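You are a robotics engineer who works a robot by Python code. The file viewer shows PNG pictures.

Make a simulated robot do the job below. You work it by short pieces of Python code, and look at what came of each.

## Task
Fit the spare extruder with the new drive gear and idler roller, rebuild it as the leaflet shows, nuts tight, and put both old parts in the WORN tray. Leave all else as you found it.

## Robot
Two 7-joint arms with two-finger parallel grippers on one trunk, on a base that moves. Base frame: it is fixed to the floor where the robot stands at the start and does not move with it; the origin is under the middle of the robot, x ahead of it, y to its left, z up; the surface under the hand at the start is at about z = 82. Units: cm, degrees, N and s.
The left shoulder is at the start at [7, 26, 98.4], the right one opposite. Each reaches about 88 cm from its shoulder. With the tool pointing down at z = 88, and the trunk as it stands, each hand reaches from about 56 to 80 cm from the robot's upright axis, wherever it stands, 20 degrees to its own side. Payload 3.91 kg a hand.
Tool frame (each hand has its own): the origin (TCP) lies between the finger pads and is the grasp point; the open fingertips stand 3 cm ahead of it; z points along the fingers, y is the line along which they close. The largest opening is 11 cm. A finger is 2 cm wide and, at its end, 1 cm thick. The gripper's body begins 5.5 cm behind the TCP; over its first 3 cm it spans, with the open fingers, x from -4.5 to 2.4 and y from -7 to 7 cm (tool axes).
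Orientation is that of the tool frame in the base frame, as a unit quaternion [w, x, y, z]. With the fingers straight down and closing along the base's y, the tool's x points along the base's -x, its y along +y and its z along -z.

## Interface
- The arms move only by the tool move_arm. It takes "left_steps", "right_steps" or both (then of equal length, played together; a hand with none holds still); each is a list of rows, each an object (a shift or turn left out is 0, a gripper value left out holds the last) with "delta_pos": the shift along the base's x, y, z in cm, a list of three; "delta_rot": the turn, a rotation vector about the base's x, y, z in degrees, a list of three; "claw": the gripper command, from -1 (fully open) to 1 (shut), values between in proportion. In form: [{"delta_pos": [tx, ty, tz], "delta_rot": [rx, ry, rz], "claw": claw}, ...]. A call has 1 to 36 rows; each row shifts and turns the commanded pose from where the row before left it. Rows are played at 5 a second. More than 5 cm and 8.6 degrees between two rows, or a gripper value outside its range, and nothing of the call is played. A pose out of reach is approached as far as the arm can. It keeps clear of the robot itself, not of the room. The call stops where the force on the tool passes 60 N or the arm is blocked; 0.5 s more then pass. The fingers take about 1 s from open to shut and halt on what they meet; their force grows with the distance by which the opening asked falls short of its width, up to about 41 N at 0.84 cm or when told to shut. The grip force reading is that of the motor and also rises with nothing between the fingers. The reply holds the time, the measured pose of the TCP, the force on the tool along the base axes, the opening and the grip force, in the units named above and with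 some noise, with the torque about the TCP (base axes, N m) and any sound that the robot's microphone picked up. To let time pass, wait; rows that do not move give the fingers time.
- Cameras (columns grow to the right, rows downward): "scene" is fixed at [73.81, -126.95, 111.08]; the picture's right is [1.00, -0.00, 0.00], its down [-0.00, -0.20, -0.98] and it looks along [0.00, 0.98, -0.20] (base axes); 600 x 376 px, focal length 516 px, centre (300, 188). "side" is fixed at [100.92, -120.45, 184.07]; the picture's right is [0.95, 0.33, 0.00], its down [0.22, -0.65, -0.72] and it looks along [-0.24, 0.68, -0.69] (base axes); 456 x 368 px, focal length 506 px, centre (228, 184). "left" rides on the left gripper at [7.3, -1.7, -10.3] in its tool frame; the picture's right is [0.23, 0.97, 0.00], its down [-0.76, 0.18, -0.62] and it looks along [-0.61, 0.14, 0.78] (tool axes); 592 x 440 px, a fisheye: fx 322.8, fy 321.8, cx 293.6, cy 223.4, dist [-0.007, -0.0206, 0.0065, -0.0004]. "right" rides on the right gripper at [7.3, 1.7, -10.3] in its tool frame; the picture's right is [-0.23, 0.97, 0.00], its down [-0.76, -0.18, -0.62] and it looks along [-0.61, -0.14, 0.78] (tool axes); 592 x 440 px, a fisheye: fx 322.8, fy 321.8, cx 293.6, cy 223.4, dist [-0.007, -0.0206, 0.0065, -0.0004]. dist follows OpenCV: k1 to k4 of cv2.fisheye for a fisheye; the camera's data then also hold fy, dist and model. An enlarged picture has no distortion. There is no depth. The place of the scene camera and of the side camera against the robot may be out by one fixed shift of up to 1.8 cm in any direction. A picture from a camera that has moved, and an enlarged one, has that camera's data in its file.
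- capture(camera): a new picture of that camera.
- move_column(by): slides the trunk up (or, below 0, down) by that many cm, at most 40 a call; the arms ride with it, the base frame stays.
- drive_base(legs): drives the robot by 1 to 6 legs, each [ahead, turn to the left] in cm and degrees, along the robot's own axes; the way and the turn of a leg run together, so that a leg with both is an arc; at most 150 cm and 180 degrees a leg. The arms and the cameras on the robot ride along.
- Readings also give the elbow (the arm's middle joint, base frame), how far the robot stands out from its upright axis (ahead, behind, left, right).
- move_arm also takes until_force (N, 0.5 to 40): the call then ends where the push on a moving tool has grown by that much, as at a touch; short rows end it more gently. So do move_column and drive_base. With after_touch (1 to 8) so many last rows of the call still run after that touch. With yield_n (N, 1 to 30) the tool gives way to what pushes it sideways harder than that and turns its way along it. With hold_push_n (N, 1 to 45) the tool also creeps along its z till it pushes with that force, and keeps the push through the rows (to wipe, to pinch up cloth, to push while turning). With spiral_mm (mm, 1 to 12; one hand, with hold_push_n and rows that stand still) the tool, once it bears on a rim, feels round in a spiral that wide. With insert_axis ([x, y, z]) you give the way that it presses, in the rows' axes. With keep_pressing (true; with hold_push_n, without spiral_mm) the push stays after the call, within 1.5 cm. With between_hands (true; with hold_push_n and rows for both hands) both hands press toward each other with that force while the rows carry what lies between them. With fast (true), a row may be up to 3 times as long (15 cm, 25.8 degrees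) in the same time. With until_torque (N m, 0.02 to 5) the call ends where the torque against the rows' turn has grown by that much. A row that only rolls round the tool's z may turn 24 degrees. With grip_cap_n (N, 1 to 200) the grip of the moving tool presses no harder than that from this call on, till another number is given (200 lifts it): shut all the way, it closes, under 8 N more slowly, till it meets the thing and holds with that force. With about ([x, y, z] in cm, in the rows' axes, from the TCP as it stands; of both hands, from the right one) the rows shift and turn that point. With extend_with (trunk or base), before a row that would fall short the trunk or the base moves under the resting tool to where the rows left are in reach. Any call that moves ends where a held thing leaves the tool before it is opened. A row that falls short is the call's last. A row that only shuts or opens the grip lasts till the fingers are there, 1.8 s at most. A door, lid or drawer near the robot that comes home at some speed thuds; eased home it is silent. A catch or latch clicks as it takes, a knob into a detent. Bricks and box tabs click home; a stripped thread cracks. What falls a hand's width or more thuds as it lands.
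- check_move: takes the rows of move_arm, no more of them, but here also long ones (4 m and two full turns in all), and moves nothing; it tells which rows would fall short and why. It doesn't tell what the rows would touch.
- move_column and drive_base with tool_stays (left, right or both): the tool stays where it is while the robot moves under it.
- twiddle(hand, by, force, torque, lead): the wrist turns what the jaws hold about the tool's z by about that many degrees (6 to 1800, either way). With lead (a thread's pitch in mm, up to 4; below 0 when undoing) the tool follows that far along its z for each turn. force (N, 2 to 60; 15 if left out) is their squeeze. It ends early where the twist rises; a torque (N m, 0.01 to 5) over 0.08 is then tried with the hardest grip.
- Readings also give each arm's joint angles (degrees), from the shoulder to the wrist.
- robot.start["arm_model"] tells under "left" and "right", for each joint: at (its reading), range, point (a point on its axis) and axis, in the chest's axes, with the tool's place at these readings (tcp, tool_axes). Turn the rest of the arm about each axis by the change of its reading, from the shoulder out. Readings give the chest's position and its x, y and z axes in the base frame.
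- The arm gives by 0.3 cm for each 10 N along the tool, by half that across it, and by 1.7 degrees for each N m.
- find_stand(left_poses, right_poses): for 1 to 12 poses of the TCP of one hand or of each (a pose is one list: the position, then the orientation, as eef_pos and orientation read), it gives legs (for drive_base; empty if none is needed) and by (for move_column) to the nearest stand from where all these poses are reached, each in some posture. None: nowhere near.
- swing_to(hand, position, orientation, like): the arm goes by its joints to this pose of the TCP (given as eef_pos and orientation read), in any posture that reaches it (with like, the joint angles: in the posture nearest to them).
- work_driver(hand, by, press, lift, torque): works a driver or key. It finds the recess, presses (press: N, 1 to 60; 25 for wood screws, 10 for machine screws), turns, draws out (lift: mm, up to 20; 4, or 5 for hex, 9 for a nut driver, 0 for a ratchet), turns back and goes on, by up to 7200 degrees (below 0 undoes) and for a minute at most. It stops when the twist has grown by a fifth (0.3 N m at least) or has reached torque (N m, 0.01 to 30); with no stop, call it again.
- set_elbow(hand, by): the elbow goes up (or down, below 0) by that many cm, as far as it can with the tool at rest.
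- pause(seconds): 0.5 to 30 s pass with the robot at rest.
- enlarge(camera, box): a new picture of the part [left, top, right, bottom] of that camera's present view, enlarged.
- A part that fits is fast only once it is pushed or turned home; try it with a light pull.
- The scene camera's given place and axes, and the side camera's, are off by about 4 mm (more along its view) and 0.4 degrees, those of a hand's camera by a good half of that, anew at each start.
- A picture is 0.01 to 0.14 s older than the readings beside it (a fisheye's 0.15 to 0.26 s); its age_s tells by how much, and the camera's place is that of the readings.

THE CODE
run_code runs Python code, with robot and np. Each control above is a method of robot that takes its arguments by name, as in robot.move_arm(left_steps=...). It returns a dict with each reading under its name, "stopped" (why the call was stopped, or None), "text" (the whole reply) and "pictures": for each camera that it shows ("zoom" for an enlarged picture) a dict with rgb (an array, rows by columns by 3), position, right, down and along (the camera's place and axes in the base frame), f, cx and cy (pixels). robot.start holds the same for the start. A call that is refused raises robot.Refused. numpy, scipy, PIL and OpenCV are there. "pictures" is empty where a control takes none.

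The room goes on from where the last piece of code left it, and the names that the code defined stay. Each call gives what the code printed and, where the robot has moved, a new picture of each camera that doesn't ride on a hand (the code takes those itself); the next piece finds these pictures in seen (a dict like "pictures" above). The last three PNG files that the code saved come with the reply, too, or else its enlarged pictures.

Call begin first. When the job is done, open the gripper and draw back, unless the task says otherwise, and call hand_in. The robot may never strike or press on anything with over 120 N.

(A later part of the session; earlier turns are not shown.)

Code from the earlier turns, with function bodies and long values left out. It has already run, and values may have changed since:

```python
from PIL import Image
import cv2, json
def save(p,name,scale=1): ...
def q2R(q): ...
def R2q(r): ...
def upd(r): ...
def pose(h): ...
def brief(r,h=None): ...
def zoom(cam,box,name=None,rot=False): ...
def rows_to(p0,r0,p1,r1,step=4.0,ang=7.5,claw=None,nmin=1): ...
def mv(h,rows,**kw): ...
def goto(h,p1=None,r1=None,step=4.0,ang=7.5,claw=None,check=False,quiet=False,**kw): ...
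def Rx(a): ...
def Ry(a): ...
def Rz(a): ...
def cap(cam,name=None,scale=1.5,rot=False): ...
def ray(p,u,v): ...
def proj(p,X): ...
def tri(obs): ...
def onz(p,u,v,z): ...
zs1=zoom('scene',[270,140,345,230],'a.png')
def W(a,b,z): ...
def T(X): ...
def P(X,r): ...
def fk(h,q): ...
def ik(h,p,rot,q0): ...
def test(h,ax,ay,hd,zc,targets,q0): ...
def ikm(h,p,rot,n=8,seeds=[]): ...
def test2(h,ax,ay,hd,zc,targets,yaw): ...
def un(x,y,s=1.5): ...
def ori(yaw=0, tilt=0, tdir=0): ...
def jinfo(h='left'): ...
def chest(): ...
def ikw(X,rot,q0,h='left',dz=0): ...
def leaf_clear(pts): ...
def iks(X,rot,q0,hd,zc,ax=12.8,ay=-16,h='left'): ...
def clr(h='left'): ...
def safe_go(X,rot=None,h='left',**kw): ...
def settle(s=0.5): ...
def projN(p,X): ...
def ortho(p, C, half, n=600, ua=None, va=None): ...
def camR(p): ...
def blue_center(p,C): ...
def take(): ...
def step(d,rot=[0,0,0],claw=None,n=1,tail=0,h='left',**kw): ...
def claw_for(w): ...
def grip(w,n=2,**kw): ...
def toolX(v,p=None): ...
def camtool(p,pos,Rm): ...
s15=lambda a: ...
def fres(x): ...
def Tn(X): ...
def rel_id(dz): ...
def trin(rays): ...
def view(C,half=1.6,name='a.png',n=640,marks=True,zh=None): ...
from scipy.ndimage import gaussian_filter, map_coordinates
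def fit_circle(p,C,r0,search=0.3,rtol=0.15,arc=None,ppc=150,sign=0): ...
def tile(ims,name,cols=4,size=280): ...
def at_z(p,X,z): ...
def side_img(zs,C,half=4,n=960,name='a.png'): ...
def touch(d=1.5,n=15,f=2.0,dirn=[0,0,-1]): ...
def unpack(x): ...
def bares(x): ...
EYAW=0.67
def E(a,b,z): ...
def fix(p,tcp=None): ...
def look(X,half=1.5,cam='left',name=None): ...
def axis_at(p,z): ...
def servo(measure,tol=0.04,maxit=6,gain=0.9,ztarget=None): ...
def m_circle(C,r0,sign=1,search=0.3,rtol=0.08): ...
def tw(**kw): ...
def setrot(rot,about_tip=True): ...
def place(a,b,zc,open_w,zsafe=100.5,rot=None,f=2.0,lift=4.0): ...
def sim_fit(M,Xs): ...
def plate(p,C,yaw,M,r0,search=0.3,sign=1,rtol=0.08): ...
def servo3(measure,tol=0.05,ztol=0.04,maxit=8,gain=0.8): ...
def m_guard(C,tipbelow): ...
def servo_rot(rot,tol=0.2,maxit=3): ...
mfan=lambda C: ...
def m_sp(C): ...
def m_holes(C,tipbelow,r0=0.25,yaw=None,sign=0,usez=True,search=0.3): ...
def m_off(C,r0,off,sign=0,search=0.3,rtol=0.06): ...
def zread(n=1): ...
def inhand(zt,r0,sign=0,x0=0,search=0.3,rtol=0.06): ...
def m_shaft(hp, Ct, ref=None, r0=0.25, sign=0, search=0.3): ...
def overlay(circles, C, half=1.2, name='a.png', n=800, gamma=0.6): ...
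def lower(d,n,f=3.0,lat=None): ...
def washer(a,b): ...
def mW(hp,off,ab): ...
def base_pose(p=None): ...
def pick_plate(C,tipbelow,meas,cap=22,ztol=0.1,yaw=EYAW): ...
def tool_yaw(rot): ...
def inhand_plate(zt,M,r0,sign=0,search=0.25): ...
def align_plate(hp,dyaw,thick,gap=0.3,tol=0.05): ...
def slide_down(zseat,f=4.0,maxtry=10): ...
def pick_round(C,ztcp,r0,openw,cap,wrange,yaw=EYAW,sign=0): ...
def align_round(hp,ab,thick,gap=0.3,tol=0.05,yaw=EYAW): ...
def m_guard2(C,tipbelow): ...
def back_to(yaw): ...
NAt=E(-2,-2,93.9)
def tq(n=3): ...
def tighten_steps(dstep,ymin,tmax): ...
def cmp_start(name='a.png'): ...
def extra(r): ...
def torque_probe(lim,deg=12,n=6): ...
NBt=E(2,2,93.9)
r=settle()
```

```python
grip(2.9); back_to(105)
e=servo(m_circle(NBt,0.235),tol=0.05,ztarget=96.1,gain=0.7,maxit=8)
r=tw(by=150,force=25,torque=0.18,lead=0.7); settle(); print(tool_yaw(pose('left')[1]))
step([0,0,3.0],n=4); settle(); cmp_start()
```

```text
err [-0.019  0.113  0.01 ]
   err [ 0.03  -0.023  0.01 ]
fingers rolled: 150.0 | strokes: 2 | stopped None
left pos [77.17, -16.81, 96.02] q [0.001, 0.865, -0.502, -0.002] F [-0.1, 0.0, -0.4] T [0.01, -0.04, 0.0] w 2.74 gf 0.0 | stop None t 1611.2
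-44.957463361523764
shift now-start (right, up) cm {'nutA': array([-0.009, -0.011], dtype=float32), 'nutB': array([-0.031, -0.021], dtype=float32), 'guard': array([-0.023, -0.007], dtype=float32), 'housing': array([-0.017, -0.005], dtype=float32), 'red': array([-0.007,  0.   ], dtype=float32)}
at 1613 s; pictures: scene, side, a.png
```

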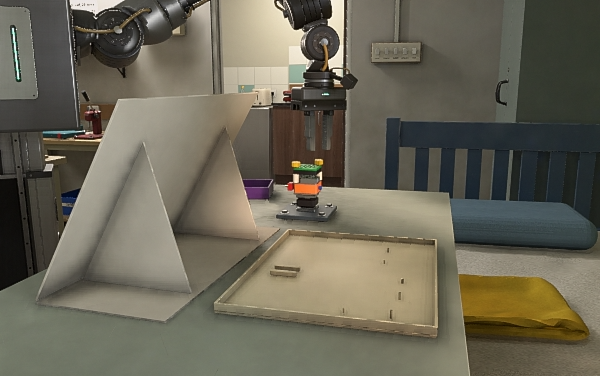

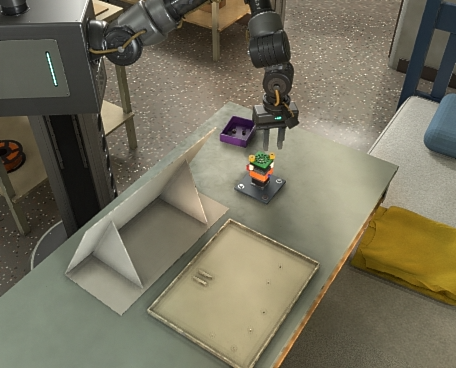

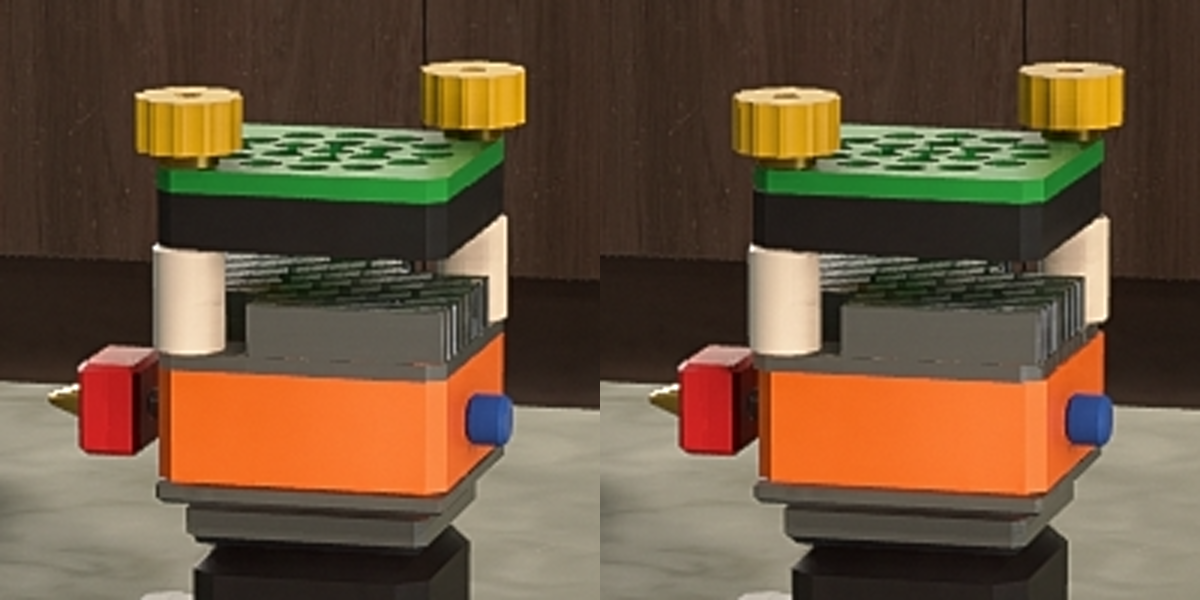

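```python
def flute_phase(C):
    p=look(C,1.6); X,rr,im=fit_circle(p,C,0.235,0.3,rtol=0.08,sign=1)
    im,f=ortho(p,X,1.2,480); a=gaussian_filter(im.astype(float),(1,1,0)); g=np.linalg.norm(np.stack(np.gradient(a,axis=(0,1)),-1).reshape(480,480,-1),axis=-1)
    th=np.radians(np.arange(0,360,1.0)); best=None; sc=[]
    for ph in np.arange(0,360/14,0.5):
        u=((np.degrees(th)-ph)*14/360)%1; rad=0.9-0.075*np.sin(np.pi*u)
        v=map_coordinates(g,[239.5-200*rad*np.cos(th),239.5-200*rad*np.sin(th)],order=1); sc.append(np.sqrt(v).mean())
    return np.argmax(sc)*0.5,im
back_to(60)
r=step([0,0,96.15-pose('left')[0][2]],n=6,until_force=3)
e=servo(m_circle(NBt,0.235),tol=0.06,ztarget=96.1,gain=0.7,maxit=6)
ims=[]
for lim in [0.1,0.14,0.18]:
    settle(); ph,im=flute_phase(NBt); ims.append(im); print('phase',ph)
    r=mv('left',[{'claw':1.0},{},{}],grip_cap_n=200); print('base',tq(3)[0])
    st=torque_probe(lim,deg=8,n=8); grip(2.9)
    if not st: break
settle(); ph,im=flute_phase(NBt); ims.append(im); print('phase',ph); tile(ims,'a.png',4,280)
```

```text
err [-0.066 -0.004 -0.19 ]
   err [ 0.01   0.007 -0.07 ]
phase 23.0
base [ 0.    -0.007  0.043]
limit 0.1 turned 0.1 T [-0.11, -0.11, 0.02] [0.1, 0.19, 0.07] stop: stopped in row 3 (left hand): the torque grew by the amount asked; the commanded pose is n ['stopped in row 3 (left hand): the torque grew by the amount asked; the commanded pose is now the measured one']
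phase 18.5
base [-0.02  -0.013  0.06 ]
limit 0.14 turned 0.6 T [0.1, 0.09, -0.03] [-0.03, 0.01, -0.01] stop: stopped in row 3 (left hand): the torque grew by the amount asked; the commanded pose is n ['stopped in row 3 (left hand): the torque grew by the amount asked; the commanded pose is now the measured one']
phase 17.5
base [0.107 0.057 0.027]
limit 0.18 turned 1.3 T [0.08, -0.07, 0.04] [-0.03, -0.03, 0.01] stop: stopped in row 3 (left hand): the torque grew by the amount asked; the commanded pose is n ['stopped in row 3 (left hand): the torque grew by the amount asked; the commanded pose is now the measured one']
phase 16.0
at 1641 s; pictures: scene, side, a.png
```

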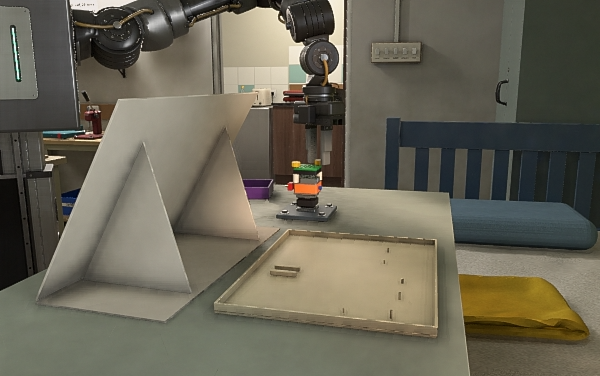

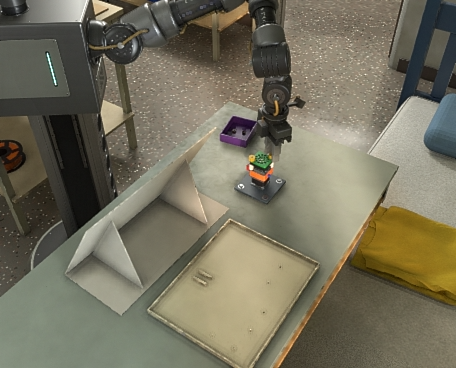

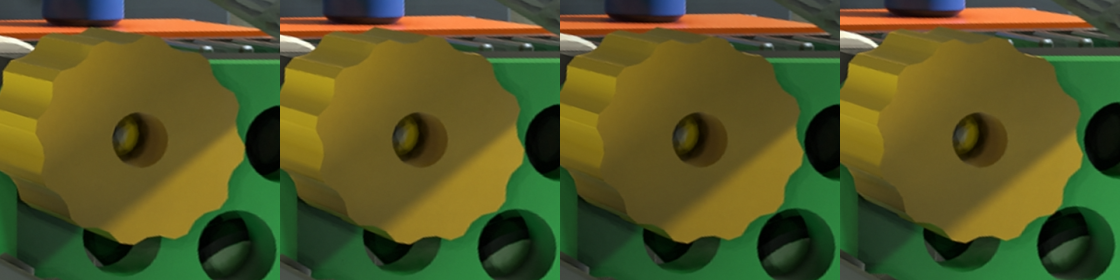

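```python
grip(3.0); step([0,0,3.0],n=4); settle()
safe_go(NAt+[0,0,5],ori(110))
servo(m_circle(NAt,0.235),tol=0.1)
r=step([0,0,96.15-pose('left')[0][2]],n=6,until_force=3); servo_rot(ori(110))
e=servo(m_circle(NAt,0.235),tol=0.05,ztarget=96.1,gain=0.7,maxit=8)
r=mv('left',[{'claw':1.0},{},{}],grip_cap_n=200); print('base',tq(3)[0])
st=torque_probe(0.18,deg=72,n=36)
grip(2.9); settle()
```

```text
T [74.98 -0.24 98.86] F [0.3, 0.1, 0.4] w 2.93 j [23, 116, -38, 124, -66, 12, 95] elb [63.0, 19.0, 133.0] clr 13.6 cz 119.32 None
   err [-0.055  0.015  0.   ]
   err [-0.005  0.012  0.01 ]
base [0.    0.013 0.017]
limit 0.18 turned 37.1 T [0.11, 0.14, 0.02] [-0.11, -0.13, 0.01] stop: stopped in row 21 (left hand): the torque grew by the amount asked; the commanded pose is  ['stopped in row 21 (left hand): the torque grew by the amount asked; the commanded pose is now the measured one']
at 1659 s; pictures: scene, side, 2225_zoom.png, 2229_zoom.png
```

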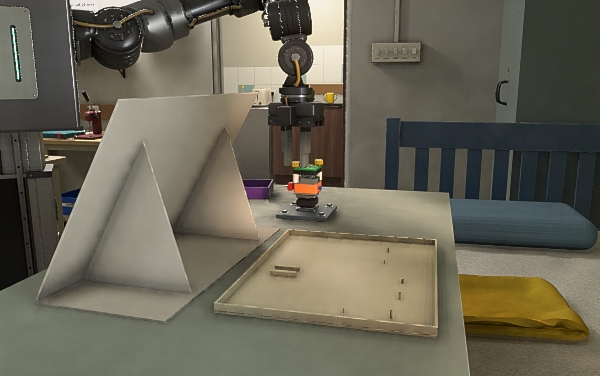

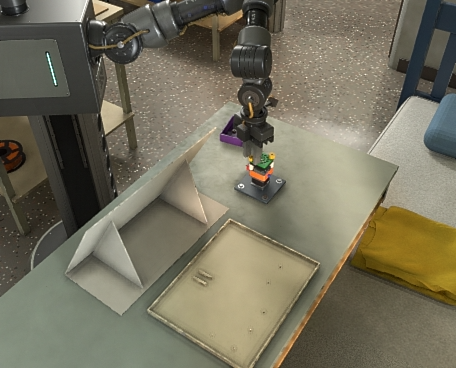

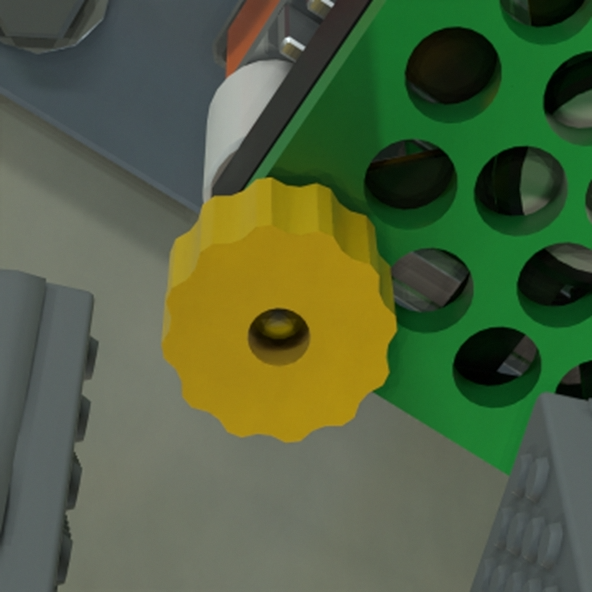

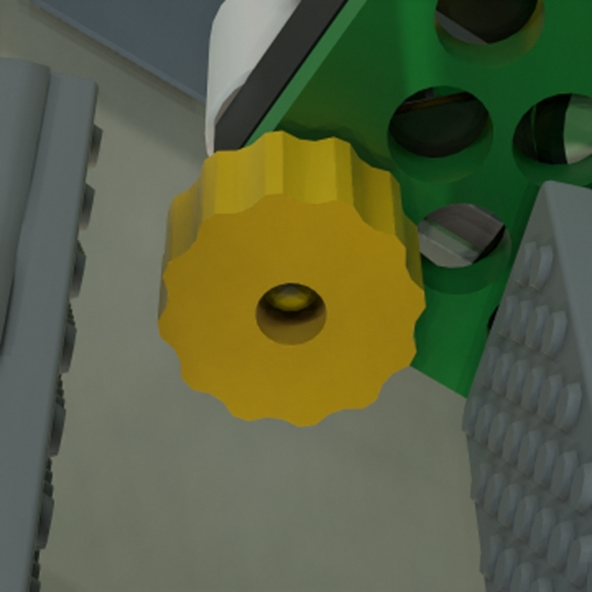

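```python
step([0,0,4.0],n=5); settle(); grip(11,n=3)
safe_go(E(0,0,103),ori(EYAW)); settle()
X,ang,X0,p=base_pose(); print('base centre',Tn(X),'yaw',ang)
p=view(E(0,0,92.72),5.5,'a.png',n=720)
cmp_start('b.png')
safe_go(W(66,19,103),ori(0)); safe_go(W(60,19,100),ori(0)); settle()
p=view(W(58.4,19,82.4),8,'c.png',n=600)
```

```text
T [ 77.03   2.06 102.9 ] F [0.1, 0.5, -0.1] w 11.01 j [19, 123, -38, 118, -62, 21, -21] elb [61.0, 18.0, 138.0] clr 18.4 cz 119.32 None
base centre [76.842  2.005 83.114] yaw 0.2832392703918277
shift now-start (right, up) cm {'nutA': array([-0.048, -0.008], dtype=float32), 'nutB': array([-0.036, -0.019], dtype=float32), 'guard': array([-0.036, -0.   ], dtype=float32), 'housing': array([-0.042,  0.004], dtype=float32), 'red': array([-0.023,  0.014], dtype=float32)}
T [ 66.1   19.31 103.1 ] F [0.5, -0.1, 0.4] w 11.01 j [43, 144, -76, 124, -55, 20, -46] elb [45.0, 25.0, 141.0] clr 31.8 cz 119.33 None
T [ 59.9   18.96 100.03] F [0.1, 0.1, -0.2] w 11.01 j [62, 147, -80, 134, -70, 12, -46] elb [40.0, 30.0, 134.0] clr 32.1 cz 119.31 None
at 1669 s; pictures: scene, side, a.png, b.png, c.png
```

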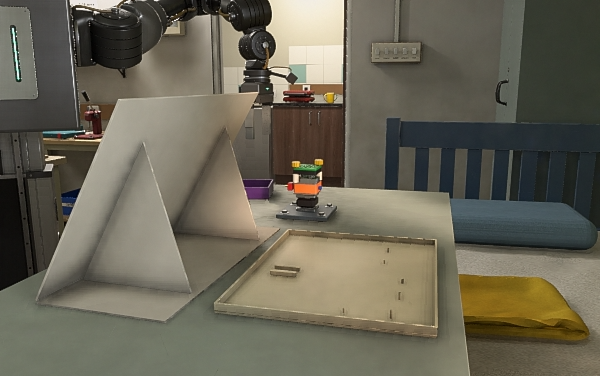

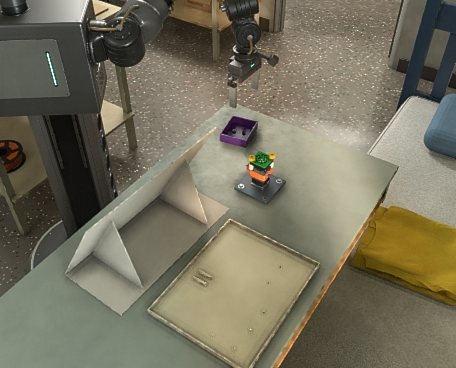

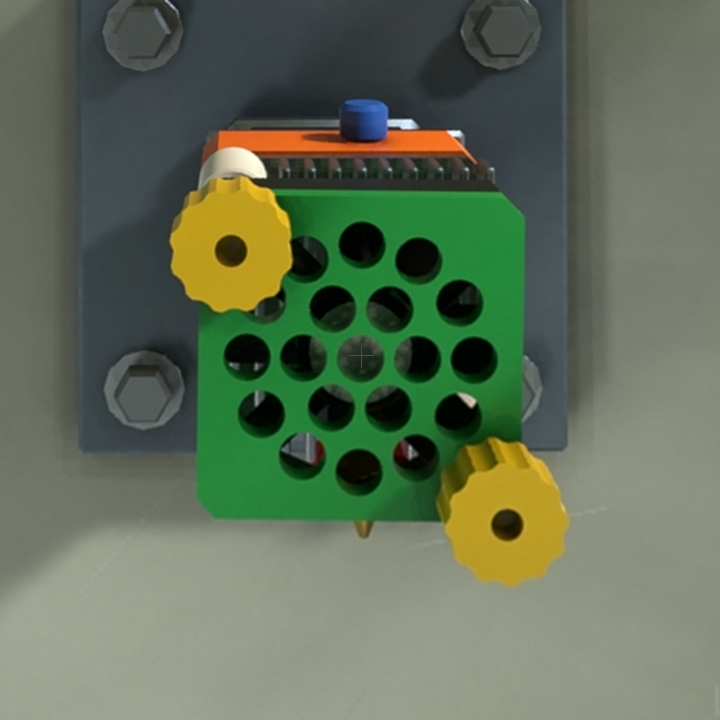

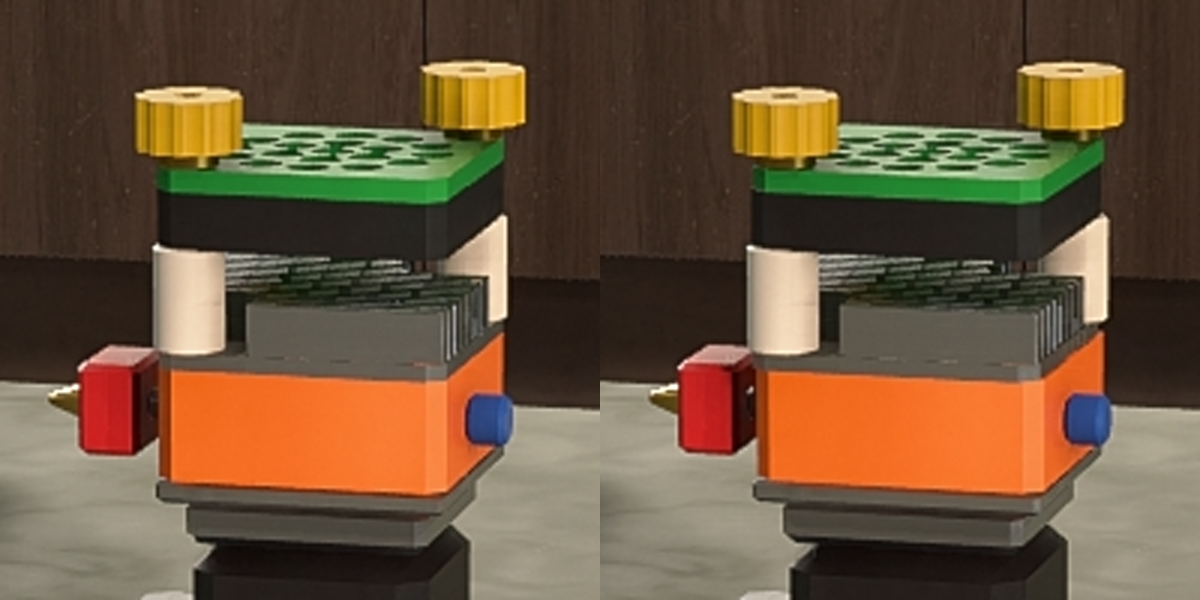

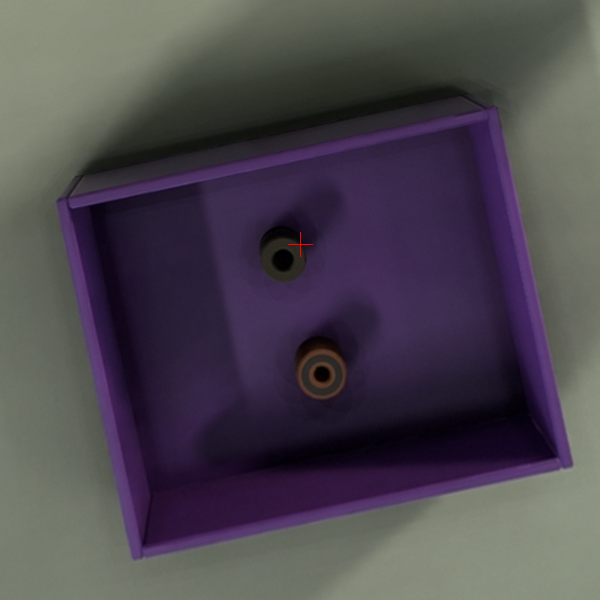

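```python
r=upd(robot.move_column(by=18)); r=settle(2.0); brief(r)
s0=robot.start['pictures']['side']['rgb'].astype(np.uint8); s1=robot.capture(camera='side')['pictures']['side']['rgb'].astype(np.uint8)
d=np.clip(np.abs(s0.astype(int)-s1.astype(int))*3,0,255).astype(np.uint8)
Image.fromarray(np.hstack([s0,s1,d])).save('a.png')
```

```text
left pos [62.74, 2.61, 117.88] q [-0.001, 0.991, -0.133, 0.0] F [-0.2, -0.2, -0.2] T [0.01, 0.0, 0.0] w 11.01 gf 0.0 | stop None t 1673.8
right pos [-21.25, -72.08, 142.63] q [0.039, 0.778, -0.622, 0.074] F [-0.1, -0.5, -0.3] T [0.02, 0.01, -0.01] w 11.02 gf 0.0 | stop None t 1673.8
at 1674 s; pictures: scene, side, a.png
```

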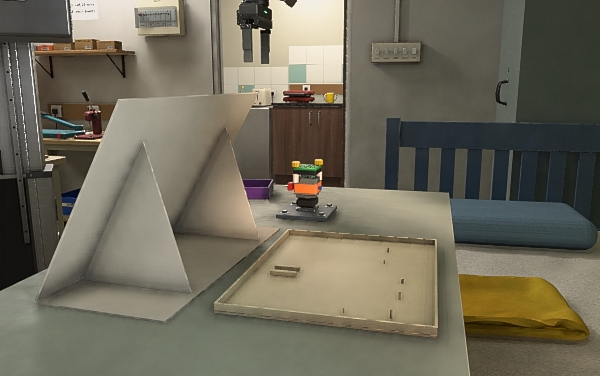

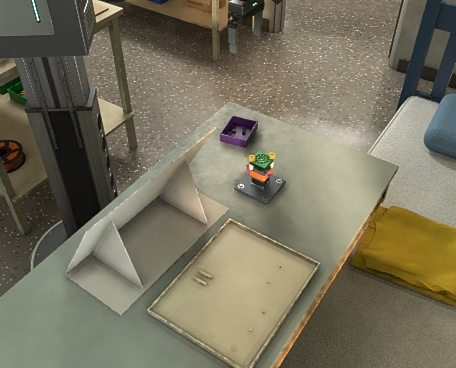

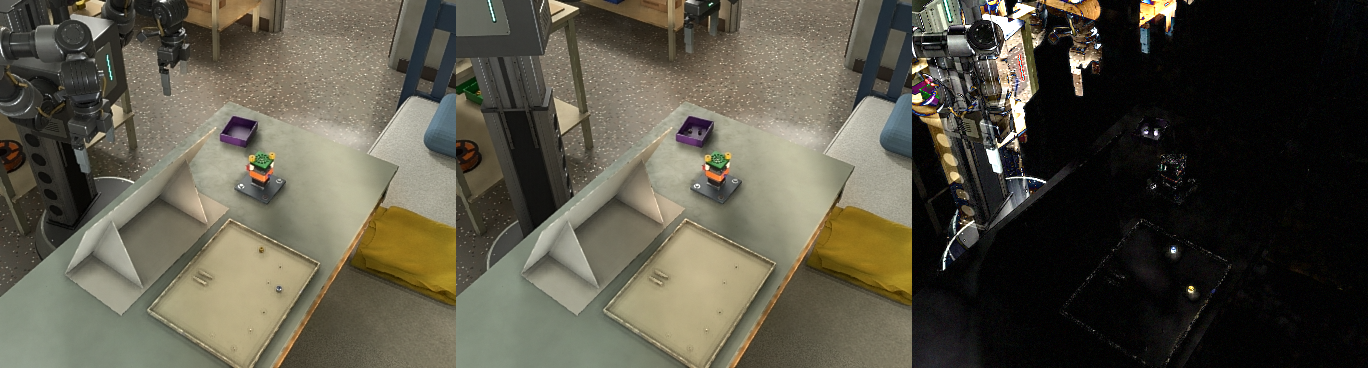

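Request:
hand_in()

```text
Handed in.
```

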